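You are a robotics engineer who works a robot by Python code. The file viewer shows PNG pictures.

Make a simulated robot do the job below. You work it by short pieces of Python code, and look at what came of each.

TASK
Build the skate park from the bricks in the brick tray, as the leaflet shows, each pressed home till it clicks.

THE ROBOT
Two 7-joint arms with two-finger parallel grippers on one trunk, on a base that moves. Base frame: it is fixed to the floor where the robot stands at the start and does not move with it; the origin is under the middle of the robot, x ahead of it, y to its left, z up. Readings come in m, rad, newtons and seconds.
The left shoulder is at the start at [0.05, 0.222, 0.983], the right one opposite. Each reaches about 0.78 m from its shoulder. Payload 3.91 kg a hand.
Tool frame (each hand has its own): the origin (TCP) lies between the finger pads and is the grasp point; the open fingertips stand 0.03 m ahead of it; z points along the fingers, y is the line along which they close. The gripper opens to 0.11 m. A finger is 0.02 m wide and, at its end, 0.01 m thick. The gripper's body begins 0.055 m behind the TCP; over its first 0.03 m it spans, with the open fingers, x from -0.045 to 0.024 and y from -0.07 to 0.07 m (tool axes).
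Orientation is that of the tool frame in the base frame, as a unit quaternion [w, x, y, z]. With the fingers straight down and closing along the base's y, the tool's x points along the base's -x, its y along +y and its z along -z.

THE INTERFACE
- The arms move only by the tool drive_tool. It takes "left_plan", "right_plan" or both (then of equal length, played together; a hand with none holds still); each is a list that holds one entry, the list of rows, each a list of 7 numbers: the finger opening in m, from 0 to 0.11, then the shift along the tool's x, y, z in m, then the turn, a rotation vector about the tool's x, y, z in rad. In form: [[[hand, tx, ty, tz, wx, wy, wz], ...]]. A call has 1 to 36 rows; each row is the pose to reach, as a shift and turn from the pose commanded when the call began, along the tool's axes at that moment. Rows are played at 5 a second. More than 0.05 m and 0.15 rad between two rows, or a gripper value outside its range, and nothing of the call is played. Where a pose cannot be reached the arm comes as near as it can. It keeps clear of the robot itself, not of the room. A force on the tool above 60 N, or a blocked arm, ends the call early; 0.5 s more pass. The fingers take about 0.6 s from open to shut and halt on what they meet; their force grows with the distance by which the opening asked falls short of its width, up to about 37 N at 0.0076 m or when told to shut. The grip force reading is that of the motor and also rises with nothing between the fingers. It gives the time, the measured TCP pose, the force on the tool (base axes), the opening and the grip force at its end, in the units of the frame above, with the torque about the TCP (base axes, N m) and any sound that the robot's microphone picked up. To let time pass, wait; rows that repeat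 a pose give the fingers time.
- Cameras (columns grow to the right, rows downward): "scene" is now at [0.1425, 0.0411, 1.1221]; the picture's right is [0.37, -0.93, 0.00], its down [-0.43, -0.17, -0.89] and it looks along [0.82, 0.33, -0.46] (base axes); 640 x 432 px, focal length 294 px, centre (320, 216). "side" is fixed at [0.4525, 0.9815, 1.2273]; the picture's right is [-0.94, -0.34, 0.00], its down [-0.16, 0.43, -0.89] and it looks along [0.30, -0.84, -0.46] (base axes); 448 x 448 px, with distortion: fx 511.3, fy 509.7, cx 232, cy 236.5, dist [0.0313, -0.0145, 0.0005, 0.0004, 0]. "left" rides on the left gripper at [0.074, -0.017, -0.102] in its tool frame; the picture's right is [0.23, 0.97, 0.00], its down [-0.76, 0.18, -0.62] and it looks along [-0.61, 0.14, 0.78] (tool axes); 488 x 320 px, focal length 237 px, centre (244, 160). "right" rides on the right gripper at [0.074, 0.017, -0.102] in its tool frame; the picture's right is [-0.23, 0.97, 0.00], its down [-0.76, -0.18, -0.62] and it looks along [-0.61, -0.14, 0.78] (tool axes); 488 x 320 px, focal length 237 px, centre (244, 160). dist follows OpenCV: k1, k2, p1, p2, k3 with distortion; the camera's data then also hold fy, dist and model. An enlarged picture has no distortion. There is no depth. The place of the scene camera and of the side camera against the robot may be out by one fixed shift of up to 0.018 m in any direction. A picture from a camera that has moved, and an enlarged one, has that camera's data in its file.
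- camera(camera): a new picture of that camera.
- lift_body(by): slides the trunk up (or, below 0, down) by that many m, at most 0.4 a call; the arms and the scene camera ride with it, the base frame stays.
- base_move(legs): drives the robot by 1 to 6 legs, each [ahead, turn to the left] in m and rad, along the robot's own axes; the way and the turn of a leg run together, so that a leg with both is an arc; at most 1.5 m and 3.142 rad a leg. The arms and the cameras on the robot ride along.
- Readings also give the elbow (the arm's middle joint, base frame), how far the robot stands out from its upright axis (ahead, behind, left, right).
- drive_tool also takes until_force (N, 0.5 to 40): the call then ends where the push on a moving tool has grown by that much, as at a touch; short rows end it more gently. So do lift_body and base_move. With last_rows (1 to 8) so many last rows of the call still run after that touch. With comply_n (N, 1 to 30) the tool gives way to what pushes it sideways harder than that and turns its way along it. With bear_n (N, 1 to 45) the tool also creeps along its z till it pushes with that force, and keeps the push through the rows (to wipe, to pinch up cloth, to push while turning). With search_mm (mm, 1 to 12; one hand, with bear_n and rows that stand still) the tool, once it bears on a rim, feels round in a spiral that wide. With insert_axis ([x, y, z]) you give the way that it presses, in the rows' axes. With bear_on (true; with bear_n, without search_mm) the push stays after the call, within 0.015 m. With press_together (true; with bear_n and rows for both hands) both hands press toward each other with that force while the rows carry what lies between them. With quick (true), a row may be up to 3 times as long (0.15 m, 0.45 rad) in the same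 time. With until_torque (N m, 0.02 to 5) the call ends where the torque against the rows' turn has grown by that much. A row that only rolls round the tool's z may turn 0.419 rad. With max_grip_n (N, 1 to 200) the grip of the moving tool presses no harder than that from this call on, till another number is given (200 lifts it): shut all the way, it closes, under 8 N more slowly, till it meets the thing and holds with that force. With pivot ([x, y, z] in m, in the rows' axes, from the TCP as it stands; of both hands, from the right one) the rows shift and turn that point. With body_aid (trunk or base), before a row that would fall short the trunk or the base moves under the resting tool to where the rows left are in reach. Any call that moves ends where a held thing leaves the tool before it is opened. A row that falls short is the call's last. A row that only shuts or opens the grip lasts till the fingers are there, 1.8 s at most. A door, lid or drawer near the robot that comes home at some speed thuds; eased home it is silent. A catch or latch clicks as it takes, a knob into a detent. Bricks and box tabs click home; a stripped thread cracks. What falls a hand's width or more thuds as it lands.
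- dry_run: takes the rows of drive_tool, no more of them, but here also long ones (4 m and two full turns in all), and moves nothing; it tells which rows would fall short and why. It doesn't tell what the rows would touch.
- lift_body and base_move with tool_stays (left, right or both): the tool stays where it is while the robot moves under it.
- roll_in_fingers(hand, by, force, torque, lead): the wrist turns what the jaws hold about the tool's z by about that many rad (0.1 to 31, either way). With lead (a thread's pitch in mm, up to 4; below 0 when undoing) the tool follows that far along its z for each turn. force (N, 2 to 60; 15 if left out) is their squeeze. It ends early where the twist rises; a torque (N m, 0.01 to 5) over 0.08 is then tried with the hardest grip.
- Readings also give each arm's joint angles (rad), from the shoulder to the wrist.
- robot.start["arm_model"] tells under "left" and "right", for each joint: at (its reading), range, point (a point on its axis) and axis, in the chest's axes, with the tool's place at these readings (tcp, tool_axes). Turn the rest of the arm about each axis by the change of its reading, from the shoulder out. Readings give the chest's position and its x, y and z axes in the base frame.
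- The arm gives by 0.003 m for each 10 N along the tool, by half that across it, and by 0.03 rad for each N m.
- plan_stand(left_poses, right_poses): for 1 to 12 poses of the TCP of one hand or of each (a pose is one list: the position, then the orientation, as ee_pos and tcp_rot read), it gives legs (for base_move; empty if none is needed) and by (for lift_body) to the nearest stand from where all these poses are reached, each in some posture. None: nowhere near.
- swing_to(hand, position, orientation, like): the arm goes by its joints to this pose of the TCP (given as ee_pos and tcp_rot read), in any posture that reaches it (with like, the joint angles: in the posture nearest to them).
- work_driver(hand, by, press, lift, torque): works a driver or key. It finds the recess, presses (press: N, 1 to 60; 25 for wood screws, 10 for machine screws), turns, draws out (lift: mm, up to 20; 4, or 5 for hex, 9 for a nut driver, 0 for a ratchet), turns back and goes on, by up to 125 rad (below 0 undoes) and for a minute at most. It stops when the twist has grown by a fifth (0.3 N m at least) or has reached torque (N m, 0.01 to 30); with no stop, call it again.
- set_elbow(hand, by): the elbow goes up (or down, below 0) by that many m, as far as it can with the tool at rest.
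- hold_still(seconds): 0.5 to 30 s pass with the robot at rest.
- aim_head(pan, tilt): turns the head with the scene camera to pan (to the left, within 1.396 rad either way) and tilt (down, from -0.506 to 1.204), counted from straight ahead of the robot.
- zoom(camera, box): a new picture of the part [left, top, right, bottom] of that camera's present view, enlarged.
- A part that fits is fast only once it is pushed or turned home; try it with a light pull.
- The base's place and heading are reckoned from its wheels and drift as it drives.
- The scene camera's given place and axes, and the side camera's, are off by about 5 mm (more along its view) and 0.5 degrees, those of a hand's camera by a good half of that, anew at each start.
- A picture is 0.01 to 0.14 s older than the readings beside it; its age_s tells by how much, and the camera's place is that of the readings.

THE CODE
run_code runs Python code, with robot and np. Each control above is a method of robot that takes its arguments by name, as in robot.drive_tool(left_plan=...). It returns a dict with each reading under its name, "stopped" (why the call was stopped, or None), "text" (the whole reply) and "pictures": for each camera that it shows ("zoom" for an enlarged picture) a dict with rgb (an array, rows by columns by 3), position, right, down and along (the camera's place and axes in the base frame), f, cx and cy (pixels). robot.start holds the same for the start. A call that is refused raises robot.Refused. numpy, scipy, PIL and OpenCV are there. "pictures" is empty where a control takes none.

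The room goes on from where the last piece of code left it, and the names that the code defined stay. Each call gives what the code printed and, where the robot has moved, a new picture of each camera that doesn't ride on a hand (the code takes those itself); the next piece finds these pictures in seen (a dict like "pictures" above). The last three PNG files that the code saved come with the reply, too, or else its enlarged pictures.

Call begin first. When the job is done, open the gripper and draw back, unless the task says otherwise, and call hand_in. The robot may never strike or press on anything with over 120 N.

Request:
begin()

```text
The code runs in /workdir/runs/start0.
t: 0.0
left_ee_pos: [0.3551, 0.1906, 1.0702]
left_tcp_rot: [0.001, -0.001, 1.0, 0.0]
left_ft_force: [0.2, 0.7, 0.3]
left_ft_torque: [0.01, -0.02, -0.04]
left_grip_width: 0.1097
left_grasp_force: 0.1
left_joint angles: [2.244, 0.759, -1.485, 1.712, 2.178, -2.011, 1.115]
left_elbow: [0.2294, 0.4146, 1.1268]
right_ee_pos: [0.3255, -0.1046, 1.0515]
right_tcp_rot: [0.0, 0.0, 1.0, 0.002]
right_ft_force: [0.7, 0.3, 0.3]
right_ft_torque: [0.01, -0.02, 0.0]
right_grip_width: 0.1101
right_grasp_force: 0.1
right_joint angles: [2.037, 0.536, -1.211, 1.801, -0.99, 2.011, -1.665]
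right_elbow: [0.2845, -0.3582, 1.1083]
trunk travel left (down, up): [-0.225, 0.257]
robot x, y, heading: [-0.0036, -0.0038, -0.0]
stands out: [0.402, 0.293, 0.477, 0.424]
chest position: [-0.0002, -0.0001, 0.983]
chest axes: [[1.0, 0.0, 0.0], [0.0, 1.0, 0.0], [0.0, 0.0, 1.0]]
head pan, tilt: [0.38, 0.48]
at 0 s; pictures: scene, side
```

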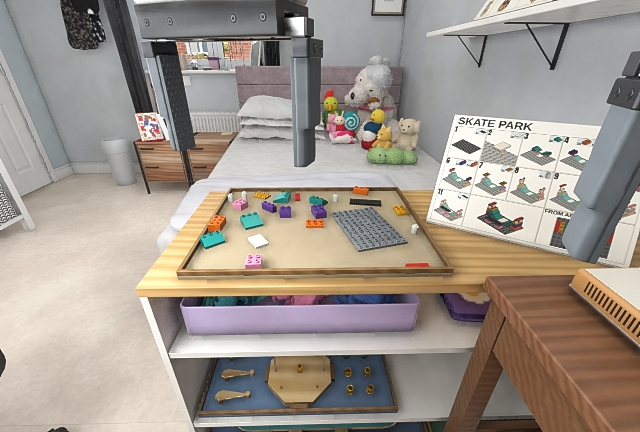

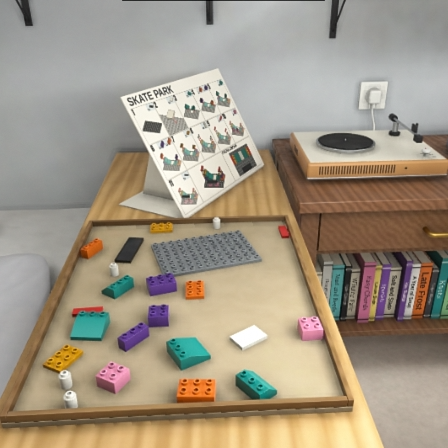

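```python
import json
print(robot.start.keys())
print(robot.start['arm_model'])
for k,v in robot.start['pictures'].items():
    print(k,{a:b for a,b in v.items() if a!='rgb'})
r=robot.zoom(camera='scene',box=[420,100,640,270])
r=robot.zoom(camera='scene',box=[170,170,460,290])
r=robot.zoom(camera='side',box=[110,60,270,220])
print(r['text'])
```

```text
dict_keys(['stopped', 'text', 't', 'left_ee_pos', 'left_tcp_rot', 'left_ft_force', 'left_ft_torque', 'left_grip_width', 'left_grasp_force', 'left_joint angles', 'left_elbow', 'right_ee_pos', 'right_tcp_rot', 'right_ft_force', 'right_ft_torque', 'right_grip_width', 'right_grasp_force', 'right_joint angles', 'right_elbow', 'trunk travel left (down, up)', 'robot x, y, heading', 'stands out', 'chest position', 'chest axes', 'head pan, tilt', 'pictures', 'arm_model'])
{'left': {'at': [2.24397, 0.75922, -1.48597, 1.71147, 2.17887, -2.0101, 1.11527], 'range': [[-1.15192, 2.96706], [-0.40143, 2.56563], [-2.56563, 2.56563], [0.03491, 2.51327], [-2.86234, 2.86234], [-2.00713, 2.00713], [-3.00197, 3.00197]], 'point': [[0.05, 0.1578, 0.0], [0.05, 0.2222, 0.0], [0.1006, 0.2837, 0.0404], [0.2285, 0.4126, 0.1445], [0.2778, 0.3494, 0.194], [0.356, 0.1903, 0.2774], [0.356, 0.1903, 0.2224]], 'axis': [[0.0, -1.0, 0.0], [-0.6234, 0.0, 0.7819], [-0.5671, -0.6884, -0.4522], [0.6668, -0.0615, -0.7427], [-0.3991, 0.8122, -0.4256], [-0.8975, -0.4411, 0.0], [-0.0002, 0.0003, 1.0]], 'slides': [False, False, False, False, False, False, False], 'tcp': [0.356, 0.1903, 0.0874], 'tool_axes': [[-1.0, -0.0013, -0.0002], [-0.0013, 1.0, -0.0003], [0.0002, -0.0003, -1.0]]}, 'right': {'at': [2.0368, 0.53512, -1.21073, 1.80083, -0.9889, 2.00992, -1.66504], 'range': [[-1.15192, 2.96706], [-0.40143, 2.56563], [-2.56563, 2.56563], [0.03491, 2.51327], [-2.86234,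 2.86234], [-2.00713, 2.00713], [-3.00197, 3.00197]], 'point': [[0.05, -0.1578, 0.0], [0.05, -0.2222, 0.0], [0.1186, -0.2678, 0.0345], [0.2841, -0.3579, 0.1256], [0.3082, -0.2812, 0.1749], [0.325, -0.1049, 0.2585], [0.325, -0.1048, 0.2035]], 'axis': [[0.0, -1.0, 0.0], [0.4493, 0.0, -0.8934], [0.7685, -0.5099, 0.3865], [-0.581, -0.3031, 0.7554], [0.0858, 0.9001, 0.4271], [-0.9955, 0.0948, 0.0001], [0.0001, 0.0021, -1.0]], 'slides': [False, False, False, False, False, False, False], 'tcp': [0.325, -0.1045, 0.0685], 'tool_axes': [[-1.0, 0.0007, -0.0001], [0.0007, 1.0, 0.0021], [0.0001, 0.0021, -1.0]]}}
scene {'position': array([0.1425, 0.0411, 1.1221]), 'right': array([ 0.3718, -0.9283,  0.    ]), 'down': array([-0.429 , -0.1719, -0.8868]), 'along': array([ 0.8232,  0.3297, -0.4622]), 'f': 293.5, 'cx': 320.0, 'cy': 216.0, 'age_s': 0.035}
right {'position': array([ 0.2512, -0.0877,  1.1535]), 'right': array([0.2269, 0.9739, 0.0036]), 'down': array([ 0.7615, -0.1796,  0.6227]), 'along': array([ 0.6071, -0.1386, -0.7825]), 'f': 237.2, 'cx': 244.0, 'cy': 160.0, 'age_s': 0.035}
left {'position': array([0.2842, 0.1735, 1.1722]), 'right': array([-2.280e-01,  9.737e-01, -7.000e-04]), 'down': array([0.7608, 0.1786, 0.624 ]), 'along': array([ 0.6077,  0.1417, -0.7815]), 'f': 237.2, 'cx': 244.0, 'cy': 160.0, 'age_s': 0.03}
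side {'position': array([0.4525, 0.9815, 1.2273]), 'right': array([-0.9407, -0.3393,  0.    ]), 'down': array([-0.1552,  0.4303, -0.8893]), 'along': array([ 0.3017, -0.8365, -0.4574]), 'f': 511.3, 'cx': 232.0, 'cy': 236.5, 'fy': 509.7, 'dist': array([ 0.0313, -0.0145,  0.0005,  0.0004,  0.    ]), 'model': 'radial', 'age_s': 0.051}
2.80 times; it has an f, cx and cy of its own
at 0 s; pictures: 002_zoom.png, 003_zoom.png, 004_zoom.png
```

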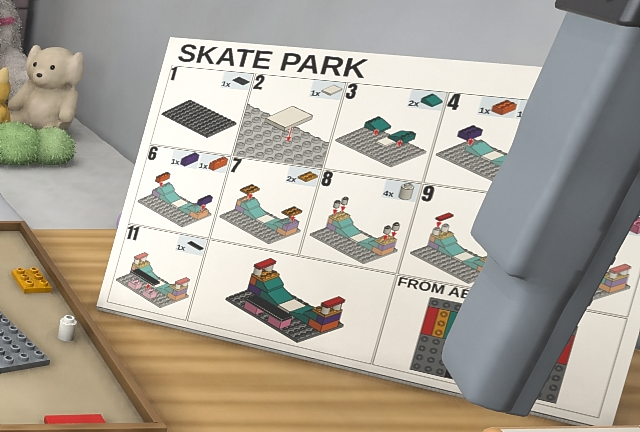

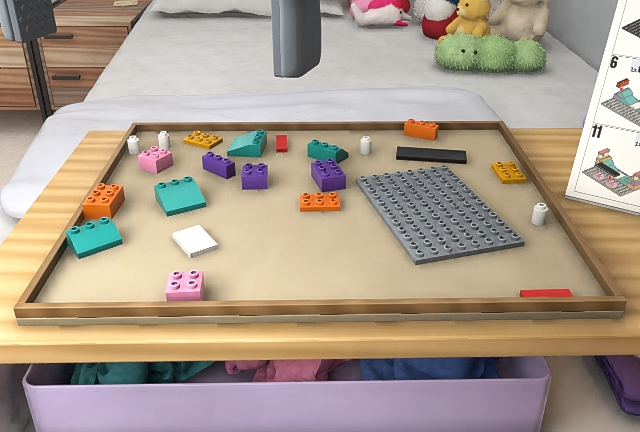

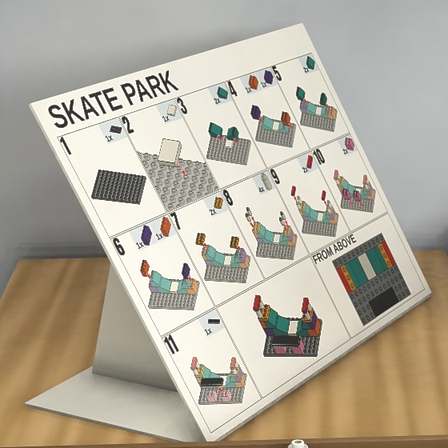

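```python
import cv2
from PIL import Image
from scipy.spatial.transform import Rotation as Rot
np.set_printoptions(precision=4,suppress=True,linewidth=150)
def ray(c,u,v):
    if 'dist' in c and c.get('dist') is not None:
        K=np.array([[c['f'],0,c['cx']],[0,c['fy'],c['cy']],[0,0,1]])
        x,y=cv2.undistortPoints(np.array([[[u,v]]],float),K,np.array(c['dist']))[0,0]
    else:
        x=(u-c['cx'])/c['f'];y=(v-c['cy'])/c['f']
    d=np.array(c['along'])+x*np.array(c['right'])+y*np.array(c['down'])
    return np.array(c['position']),d/np.linalg.norm(d)
def onz(c,u,v,z):
    o,d=ray(c,u,v);return o+d*(z-o[2])/d[2]
def proj(c,P):
    P=np.asarray(P,float)-c['position']
    z=P@c['along'];return np.stack([c['cx']+c['f']*(P@c['right'])/z,c['cy']+c['f']*(P@c['down'])/z],-1)
def tri(obs):
    A=np.zeros((3,3));b=np.zeros(3)
    for c,u,v in obs:
        o,d=ray(c,u,v);M=np.eye(3)-np.outer(d,d);A+=M;b+=M@o
    p=np.linalg.solve(A,b)
    return p,[np.linalg.norm(np.cross(p-ray(c,u,v)[0],ray(c,u,v)[1])) for c,u,v in obs]
def save(img,name,s=1):
    im=Image.fromarray(np.asarray(img).astype(np.uint8))
    if s!=1: im=im.resize((int(im.width*s),int(im.height*s)),Image.LANCZOS)
    im.save(name)
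sc=robot.start['pictures']['scene'];sd=robot.start['pictures']['side']
for n,a,b in [('pink',(254,259),(311,324)),('white',(258,240),(249,336)),('plateFL',(358,251),(261,260)),('plateBL',(333,213),(161,272)),('leafTL',(478,114),(122,70)),('leafBL',(427,222),(183,219)),('tray1',(178,272),(352,402)),('tray2',(452,268),(290,215)),('tray3',(231,188),(0,415)),('tray4',(396,187),(80,221))]:
    print(n,tri([(sc,*a),(sd,*b)]))
L=robot.camera(camera='left')['pictures']['left'];R=robot.camera(camera='right')['pictures']['right']
save(L['rgb'],'l.png',2);save(R['rgb'],'r.png',2)
```

```text
pink (array([0.5538, 0.3547, 0.7599]), [np.float64(0.0018530152829715327), np.float64(0.0018530152829715548)])
white (array([0.6367, 0.3989, 0.7477]), [np.float64(0.001659211654838554), np.float64(0.0016592116548385107)])
plateFL (array([0.688 , 0.1673, 0.743 ]), [np.float64(0.0011804513877825427), np.float64(0.0011804513877823576)])
plateBL (array([0.8409, 0.2811, 0.7478]), [np.float64(0.0006049841968029625), np.float64(0.0006049841968028035)])
leafTL (array([ 1.0832, -0.0492,  1.0171]), [np.float64(0.01851809420923531), np.float64(0.018518094209235322)])
leafBL (array([0.9135, 0.0312, 0.732 ]), [np.float64(0.00018937673375015612), np.float64(0.00018937673375002504)])
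tray1 (array([0.4736, 0.482 , 0.7489]), [np.float64(0.0006369975704176163), np.float64(0.0006369975704176202)])
tray2 (array([ 0.6814, -0.0282,  0.7546]), [np.float64(0.0021488743545779593), np.float64(0.002148874354578072)])
tray3 (array([0.8694, 0.6499, 0.7546]), [np.float64(0.0021510166941426014), np.float64(0.0021510166941425884)])
tray4 (array([1.1045, 0.1474, 0.7477]), [np.float64(0.0002318202108915398), np.float64(0.00023182021089171567)])
at 0 s; pictures: l.png, r.png
```

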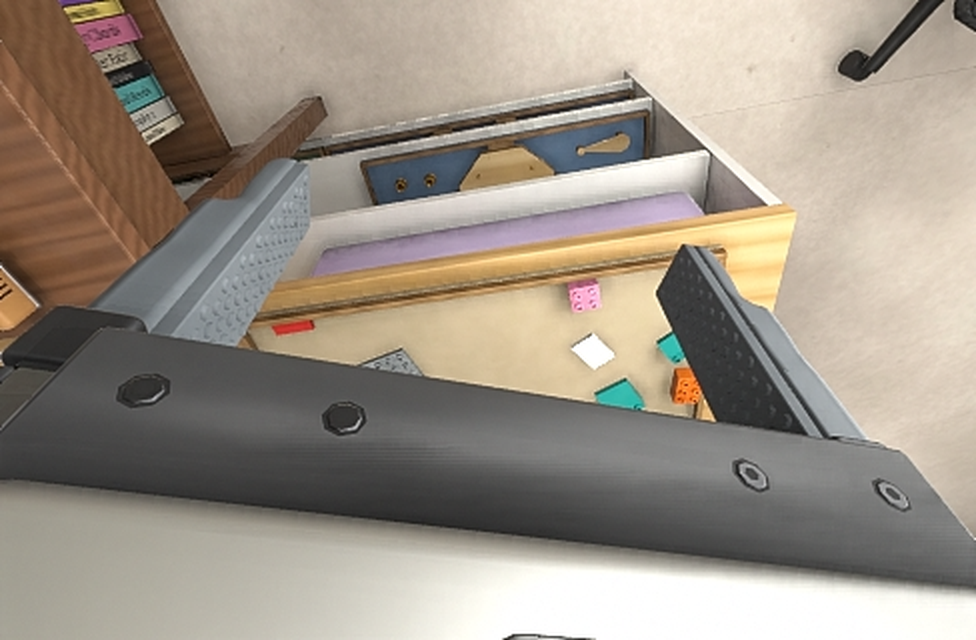

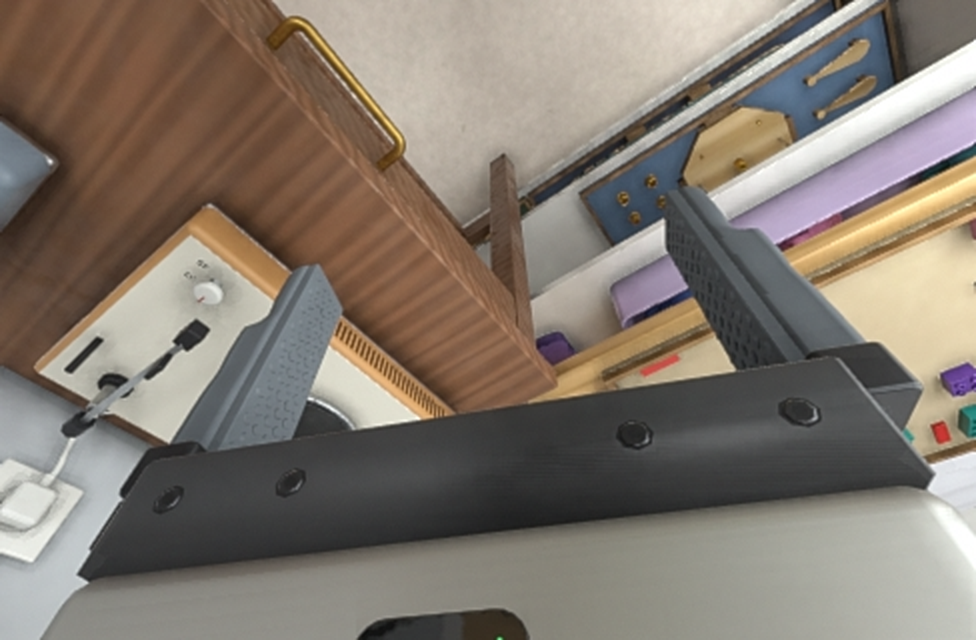

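```python
S={'last':robot.start}
def upd(r):
    if 'left_ee_pos' in r or 'right_ee_pos' in r:
        d=dict(S['last']);d.update(r);S['last']=d
    return r
def q2R(q): return Rot.from_quat([q[1],q[2],q[3],q[0]]).as_matrix()
def R2q(R):
    q=Rot.from_matrix(R).as_quat();return [float(q[3]),float(q[0]),float(q[1]),float(q[2])]
def pose(h):
    r=S['last'];return np.array(r[h+'_ee_pos'],float),q2R(r[h+'_tcp_rot'])
OP={'left':0.11,'right':0.11}
def mkrows(h,p,R=None,op=None,step=0.04,astep=0.13,nmin=1,frm=None):
    p0,R0=pose(h) if frm is None else frm
    if R is None:R=R0
    if op is None: op=OP[h]
    d=R0.T@(np.array(p)-p0);w=Rot.from_matrix(R0.T@R).as_rotvec()
    n=max(nmin,int(np.ceil(np.linalg.norm(d)/step)),int(np.ceil(np.linalg.norm(w)/astep)))
    return [[float(op)]+[float(x) for x in d*(i+1)/n]+[float(x) for x in w*(i+1)/n] for i in range(n)]
def drive(h,rows,**kw):
    r=upd(robot.drive_tool(**{h+'_plan':[rows]},**kw));OP[h]=rows[-1][0]
    if r['stopped']: print('STOP',r['stopped'])
    return r
def move(h,p,R=None,op=None,step=0.04,astep=0.13,nmin=1,hold=0,**kw):
    rows=mkrows(h,p,R,op,step,astep,nmin)
    rows+= [rows[-1]]*hold
    return drive(h,rows,**kw)
def Rdown(yaw):
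    # yaw=0: tool y along base +y, tool x along base -x
    return Rot.from_euler('z',yaw).as_matrix()@np.diag([-1.,1,-1])
p,R=pose('right')
print(robot.dry_run(right_plan=[mkrows('right',[0.22,-0.3,1.08])])['text'])
r=move('right',[0.22,-0.3,1.08]);print(r['text'])
r=upd(robot.aim_head(pan=-0.12,tilt=0.3));print(r['text'])
```

```text
right hand would fall short: row 6 (row 6: joint 1, 6 at its end (1 is at the shoulder); short by 0.03 m and 0.0 rad; another posture of the arm reaches the last pose; with body_aid the robot looks for a place from which the rows are in reach)
t: 1.6
left_ee_pos: [0.3553, 0.1908, 1.0701]
left_tcp_rot: [0.001, -0.001, 1.0, 0.0]
left_ft_force: [0.6, 0.4, 0.1]
left_ft_torque: [0.02, -0.01, 0.0]
left_grip_width: 0.1097
left_grasp_force: 0.0
left_joint angles: [2.244, 0.759, -1.485, 1.71, 2.18, -2.011, 1.115]
left_elbow: [0.2294, 0.4146, 1.1268]
right_ee_pos: [0.2345, -0.274, 1.0747]
right_tcp_rot: [-0.001, -0.001, 1.0, 0.002]
right_ft_force: [0.1, 0.2, 0.0]
right_ft_torque: [0.03, 0.03, 0.01]
right_grip_width: 0.1101
right_grasp_force: 0.0
right_joint angles: [2.948, 1.112, -2.028, 2.039, -0.667, 2.014, -2.14]
right_elbow: [0.086, -0.4825, 1.1263]
right hand out of reach, approached as far as the arm can: row 6 (row 6: joint 1, 6 at its end (1 is at the shoulder); short by 0.029 m and 0.0 rad)
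right joints allow a turn about the tool's z of: [5.061, -0.873]
trunk travel left (down, up): [-0.225, 0.257]
robot x, y, heading: [-0.0036, -0.0038, -0.0]
stands out: [0.402, 0.293, 0.477, 0.55]
chest position: [-0.0, -0.0, 0.9827]
chest axes: [[1.0, 0.0001, -0.0002], [-0.0001, 1.0, -0.0001], [0.0002, 0.0001, 1.0]]
head pan, tilt: [0.38, 0.48]
t: 3.0
left_ee_pos: [0.3551, 0.1906, 1.0702]
left_tcp_rot: [0.001, -0.001, 1.0, 0.0]
left_ft_force: [-0.8, 0.2, -0.8]
left_ft_torque: [0.02, 0.06, -0.01]
left_grip_width: 0.1097
left_grasp_force: 0.1
left_joint angles: [2.244, 0.759, -1.485, 1.71, 2.18, -2.011, 1.115]
left_elbow: [0.2294, 0.4146, 1.1268]
right_ee_pos: [0.2346, -0.2737, 1.0749]
right_tcp_rot: [0.0, 0.0, 1.0, 0.001]
right_ft_force: [-0.3, 0.4, 0.2]
right_ft_torque: [0.06, 0.03, -0.01]
right_grip_width: 0.1101
right_grasp_force: 0.1
right_joint angles: [2.946, 1.108, -2.026, 2.039, -0.668, 2.014, -2.138]
right_elbow: [0.089, -0.4816, 1.1267]
trunk travel left (down, up): [-0.225, 0.257]
robot x, y, heading: [-0.0036, -0.0038, -0.0]
stands out: [0.402, 0.293, 0.477, 0.55]
chest position: [-0.0002, -0.0001, 0.9827]
chest axes: [[1.0, 0.0, 0.0], [0.0, 1.0, 0.0], [0.0, 0.0, 1.0]]
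head pan, tilt: [-0.12, 0.3]
at 3 s; pictures: scene, side
```

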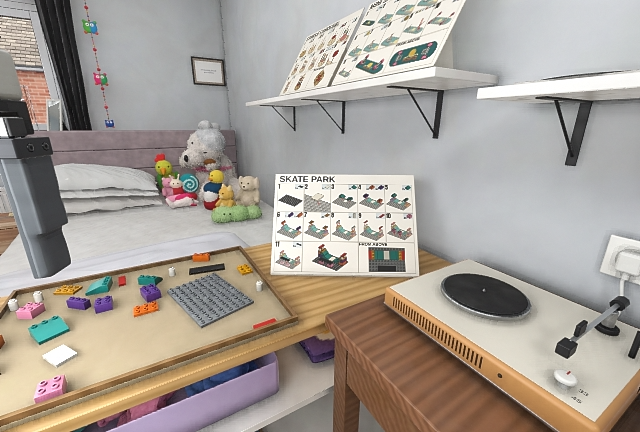

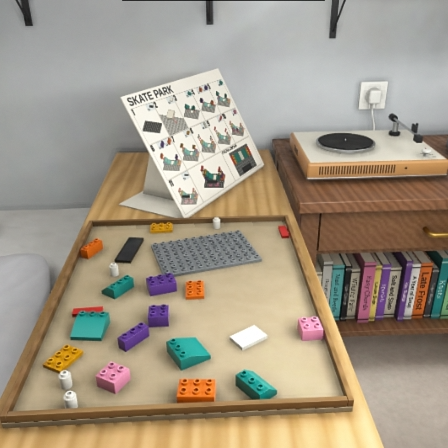

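```python
for i,b in enumerate([[268,175,358,240],[335,175,425,240],[268,225,425,280]]):
    z=robot.zoom(camera='scene',box=b)['pictures']['zoom'];save(z['rgb'],f'z{i}.png',2)
```

```text
at 3 s; pictures: z0.png, z1.png, z2.png
```

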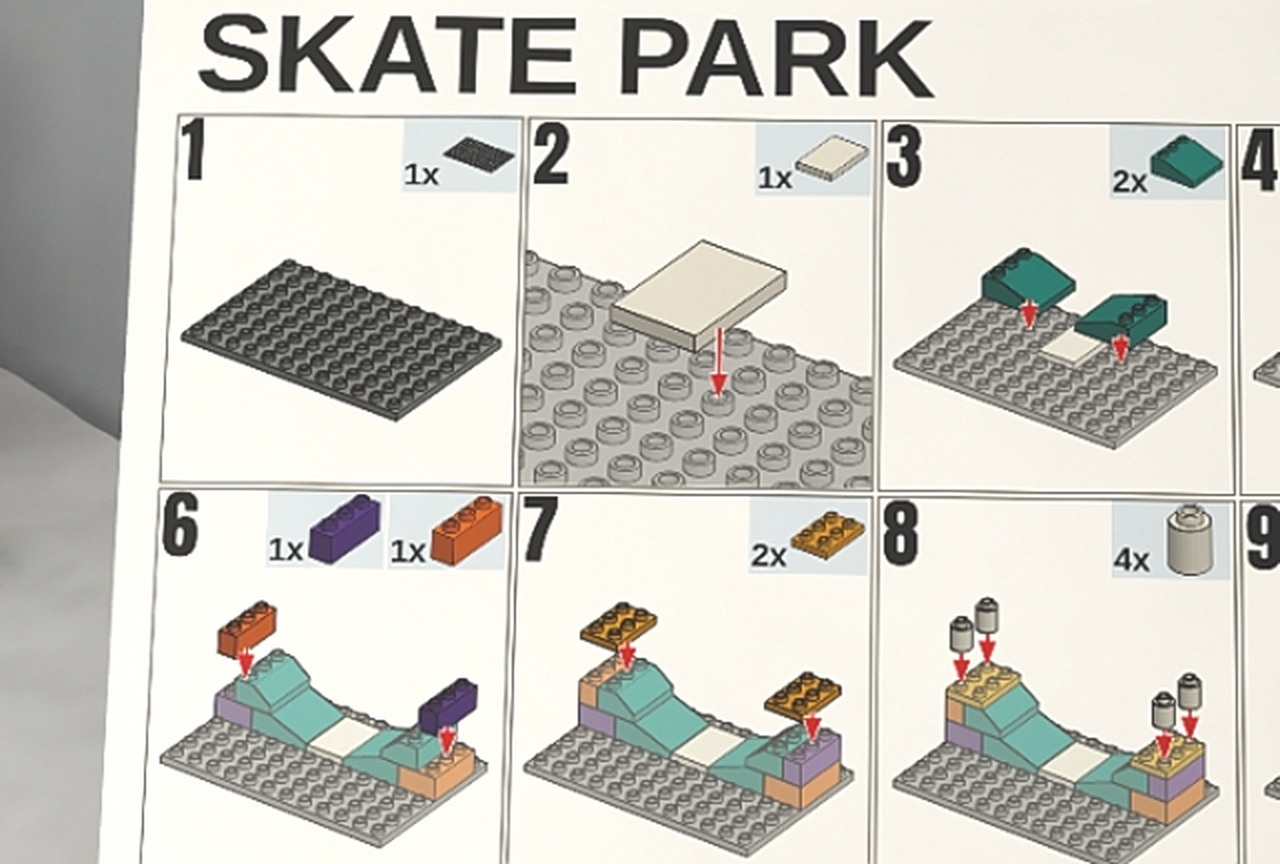

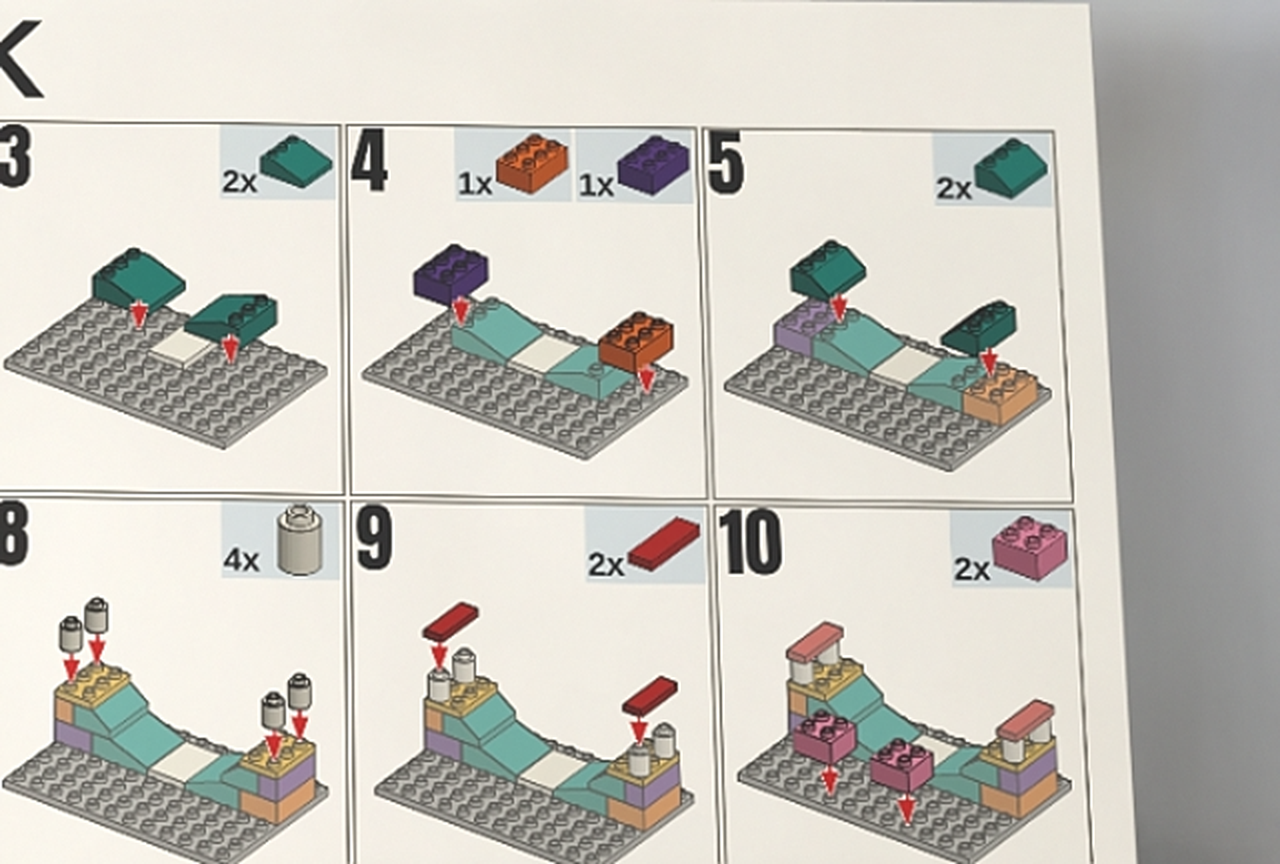

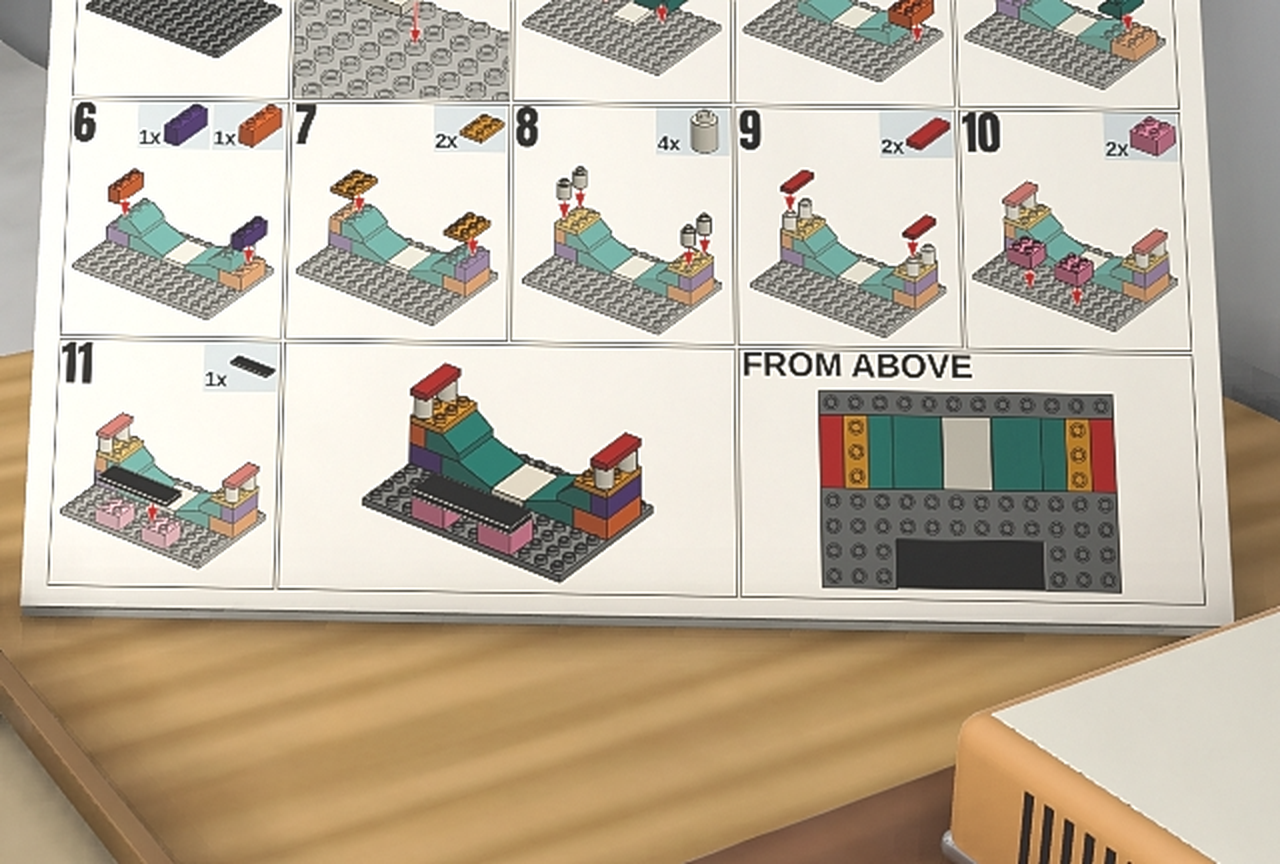

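```python
for i,b in enumerate([[305,242,355,272],[362,243,412,274],[270,240,310,272]]):
    z=robot.zoom(camera='scene',box=b)['pictures']['zoom'];save(z['rgb'],f'z{i}.png',1.6)
```

```text
at 3 s; pictures: z0.png, z1.png, z2.png
```

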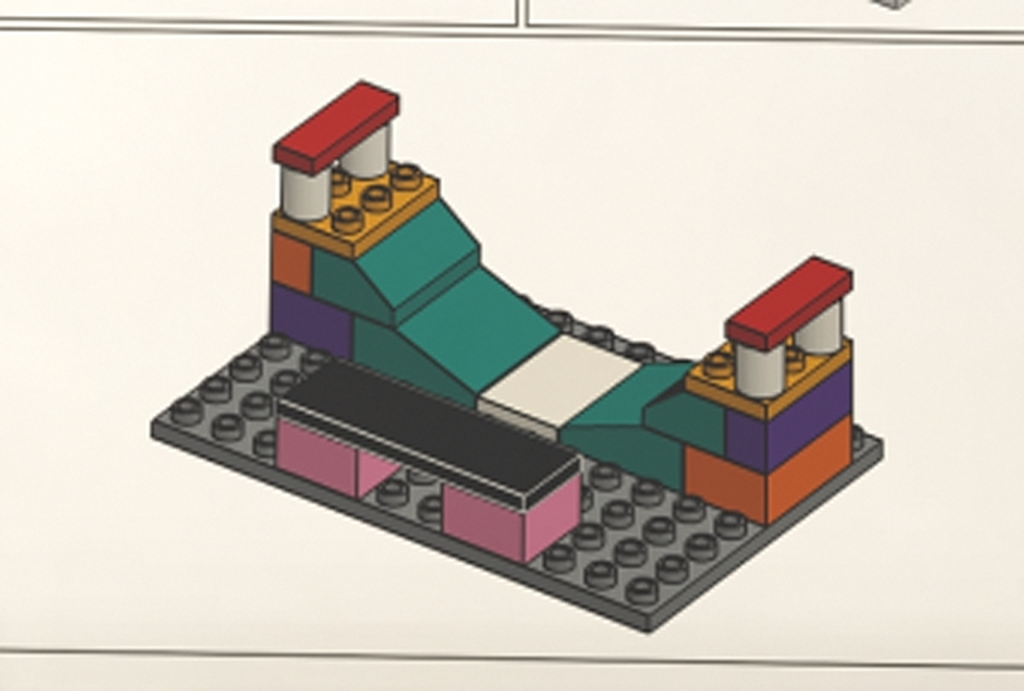

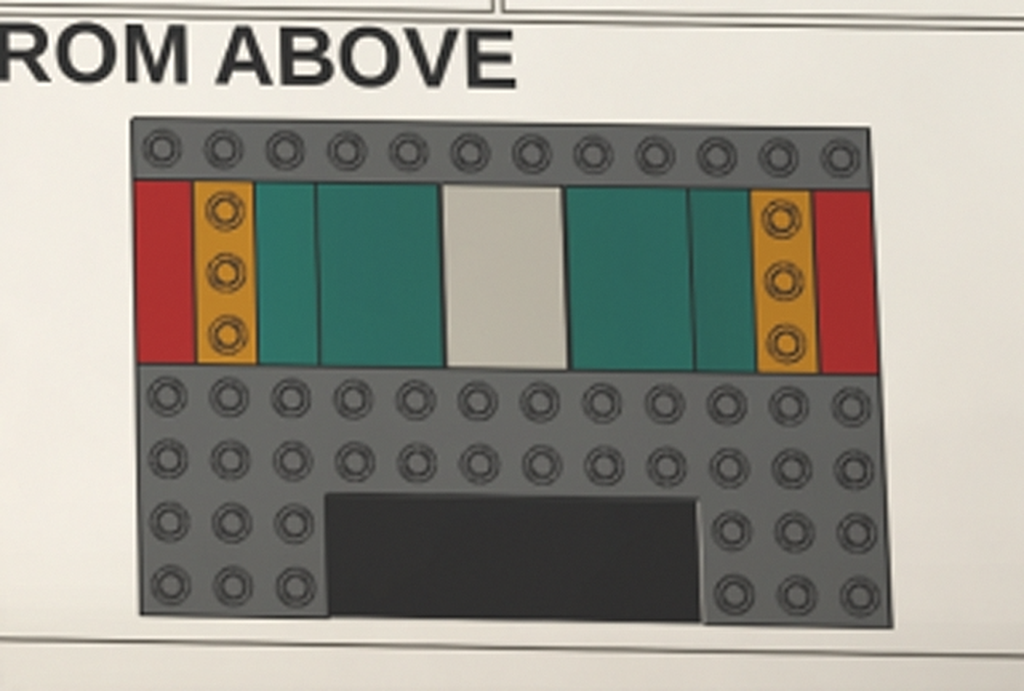

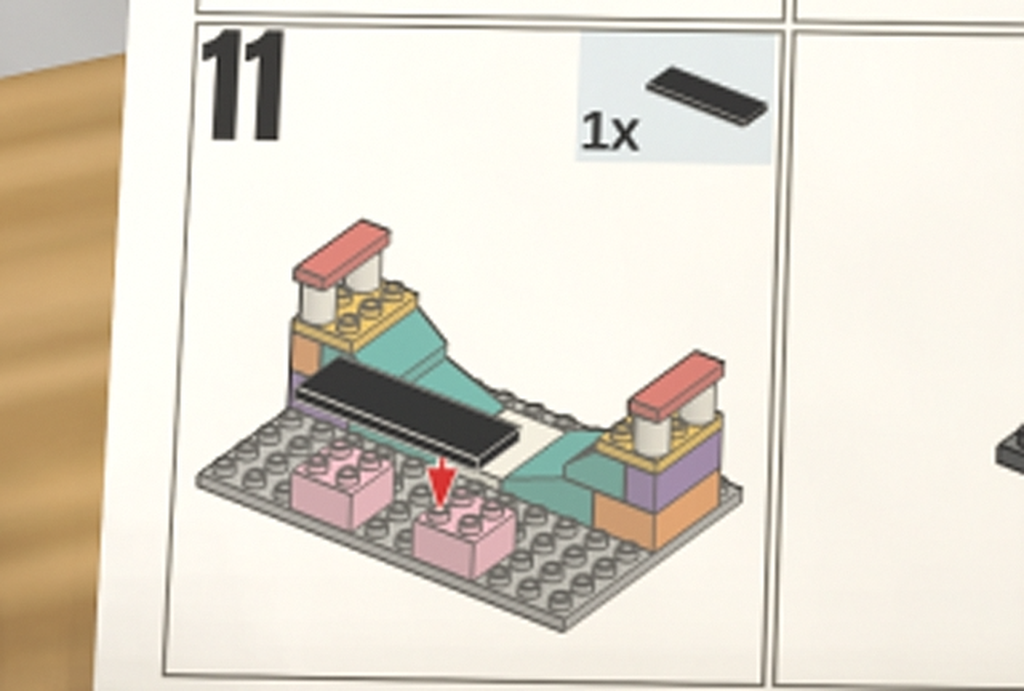

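```python
s2=seen['scene']
print(tri([(s2,326,318),(sd,303,204)]))
print(tri([(s2,326,318),(sc,486,278)]))
r=upd(robot.aim_head(pan=0.0,tilt=1.2));a=robot.camera(camera='scene')['pictures']['scene'];save(a['rgb'],'a.png',1.5)
r=upd(robot.aim_head(pan=1.2,tilt=0.9));b=robot.camera(camera='scene')['pictures']['scene'];save(b['rgb'],'b.png',1.5)
r=upd(robot.aim_head(pan=-1.0,tilt=0.9));c=robot.camera(camera='scene')['pictures']['scene'];save(c['rgb'],'c.png',1.5)
for x in (a,b,c): print({k:v for k,v in x.items() if k!='rgb'})
```

```text
(array([ 0.6659, -0.0879,  0.7584]), [np.float64(0.0017360578207012893), np.float64(0.0017360578207011926)])
(array([ 0.668 , -0.0883,  0.7595]), [np.float64(0.00047280433897166064), np.float64(0.0004728043389717427)])
{'position': array([ 0.1036, -0.0001,  1.0563]), 'right': array([-0.0013, -1.    ,  0.    ]), 'down': array([-0.9325,  0.0012, -0.3611]), 'along': array([ 0.3611, -0.0005, -0.9325]), 'f': 293.5, 'cx': 320.0, 'cy': 216.0, 'age_s': 0.054}
{'position': array([0.072 , 0.0828, 1.0792]), 'right': array([ 0.9329, -0.3602,  0.    ]), 'down': array([-0.2826, -0.732 , -0.6199]), 'along': array([ 0.2233,  0.5783, -0.7847]), 'f': 293.5, 'cx': 320.0, 'cy': 216.0, 'age_s': 0.022}
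{'position': array([ 0.0879, -0.0749,  1.0793]), 'right': array([-0.8422, -0.5392,  0.    ]), 'down': array([-0.4226,  0.6601, -0.621 ]), 'along': array([ 0.3348, -0.523 , -0.7838]), 'f': 293.5, 'cx': 320.0, 'cy': 216.0, 'age_s': 0.028}
at 9 s; pictures: scene, side, a.png, b.png, c.png
```

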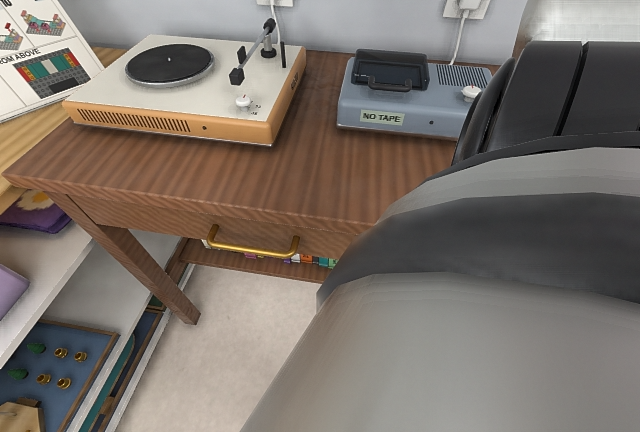

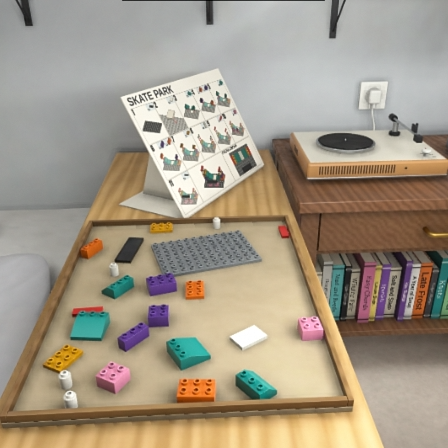

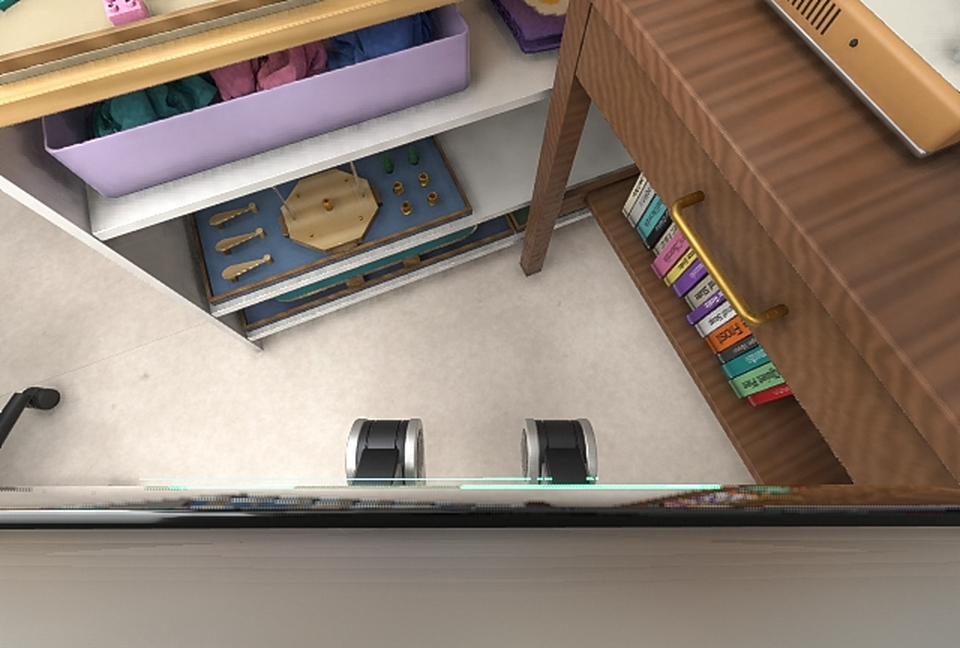

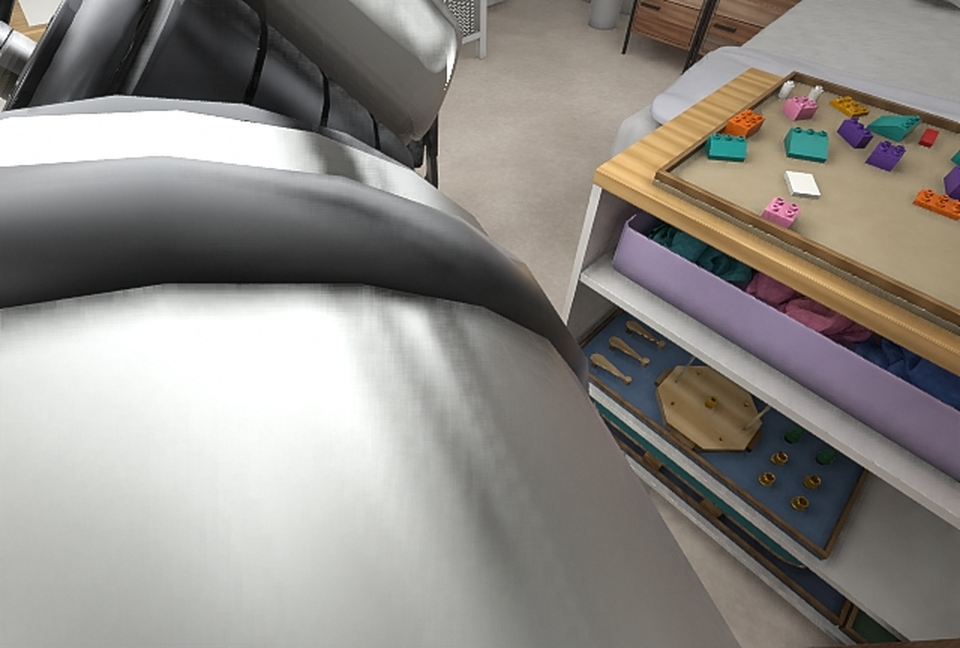

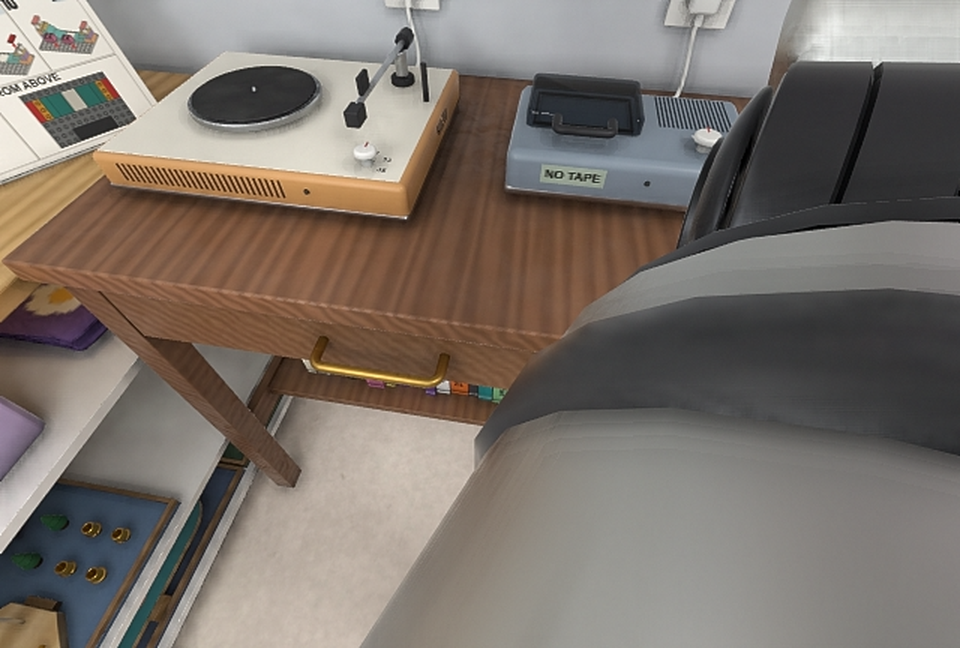

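```python
import time
TH=0.386
U=np.array([np.cos(TH),np.sin(TH),0]);V=np.array([-np.sin(TH),np.cos(TH),0])
def uv(p): return np.array([p@U,p@V,p[2]])
def xy(u,v,z): return u*U+v*V+np.array([0,0,z])
for n,px,z in [('casterL',(348,420),0.06),('casterL2',(424,420),0.06),('casterR',(522,420),0.06),('casterR2',(596,420),0.06),('shelfcorner',(262,349),0),('shelf right',(590,215),0.0),('leg',(525,275),0),('leg2',(541,272),0),('chair',(58,398),0.03),('handle',(675,205),0.67),('handle2',(755,320),0.67)]:
    p=onz(a,px[0]/1.5,px[1]/1.5,z);print(n,p,uv(p))
print('shelf top corner',uv(tri([(sc,136,290),(b,595/1.5,170/1.5)])[0]))
print('shelf back corner',uv(tri([(sc,210,191),(b,750/1.5,68/1.5)])[0]))
r=upd(robot.aim_head(pan=0.386,tilt=0.6))
z=robot.zoom(camera='scene',box=[170,130,470,260])['pictures']['zoom'];save(z['rgb'],'z0.png',2);zs=z
z=robot.zoom(camera='side',box=[0,200,230,430])['pictures']['zoom'];save(z['rgb'],'z1.png',2);zd1=z
z=robot.zoom(camera='side',box=[130,200,360,430])['pictures']['zoom'];save(z['rgb'],'z2.png',2);zd2=z
```

```text
casterL [0.2594 0.2951 0.06  ] [0.3514 0.1757 0.06  ]
casterL2 [0.2592 0.125  0.06  ] [0.2872 0.0182 0.06  ]
casterR [ 0.2589 -0.0943  0.06  ] [ 0.2043 -0.1849  0.06  ]
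casterR2 [ 0.2587 -0.2599  0.06  ] [ 0.1418 -0.3382  0.06  ]
shelfcorner [0.4459 0.5483 0.    ] [0.6195 0.3401 0.    ]
shelf right [ 0.8449 -0.3141  0.    ] [ 0.6644 -0.6091  0.    ]
leg [ 0.6538 -0.1218  0.    ] [ 0.5598 -0.359   0.    ]
leg2 [ 0.6628 -0.1653  0.    ] [ 0.5518 -0.4027  0.    ]
chair [0.3161 0.9901 0.03  ] [0.6656 0.7982 0.03  ]
handle [ 0.387  -0.2054  0.67  ] [ 0.2812 -0.336   0.67  ]
handle2 [ 0.2569 -0.26    0.67  ] [ 0.1401 -0.3376  0.67  ]
shelf top corner [0.5827 0.3351 0.7362]
shelf back corner [1.0698 0.3504 0.7344]
at 11 s; pictures: scene, side, z0.png, z1.png, z2.png
```

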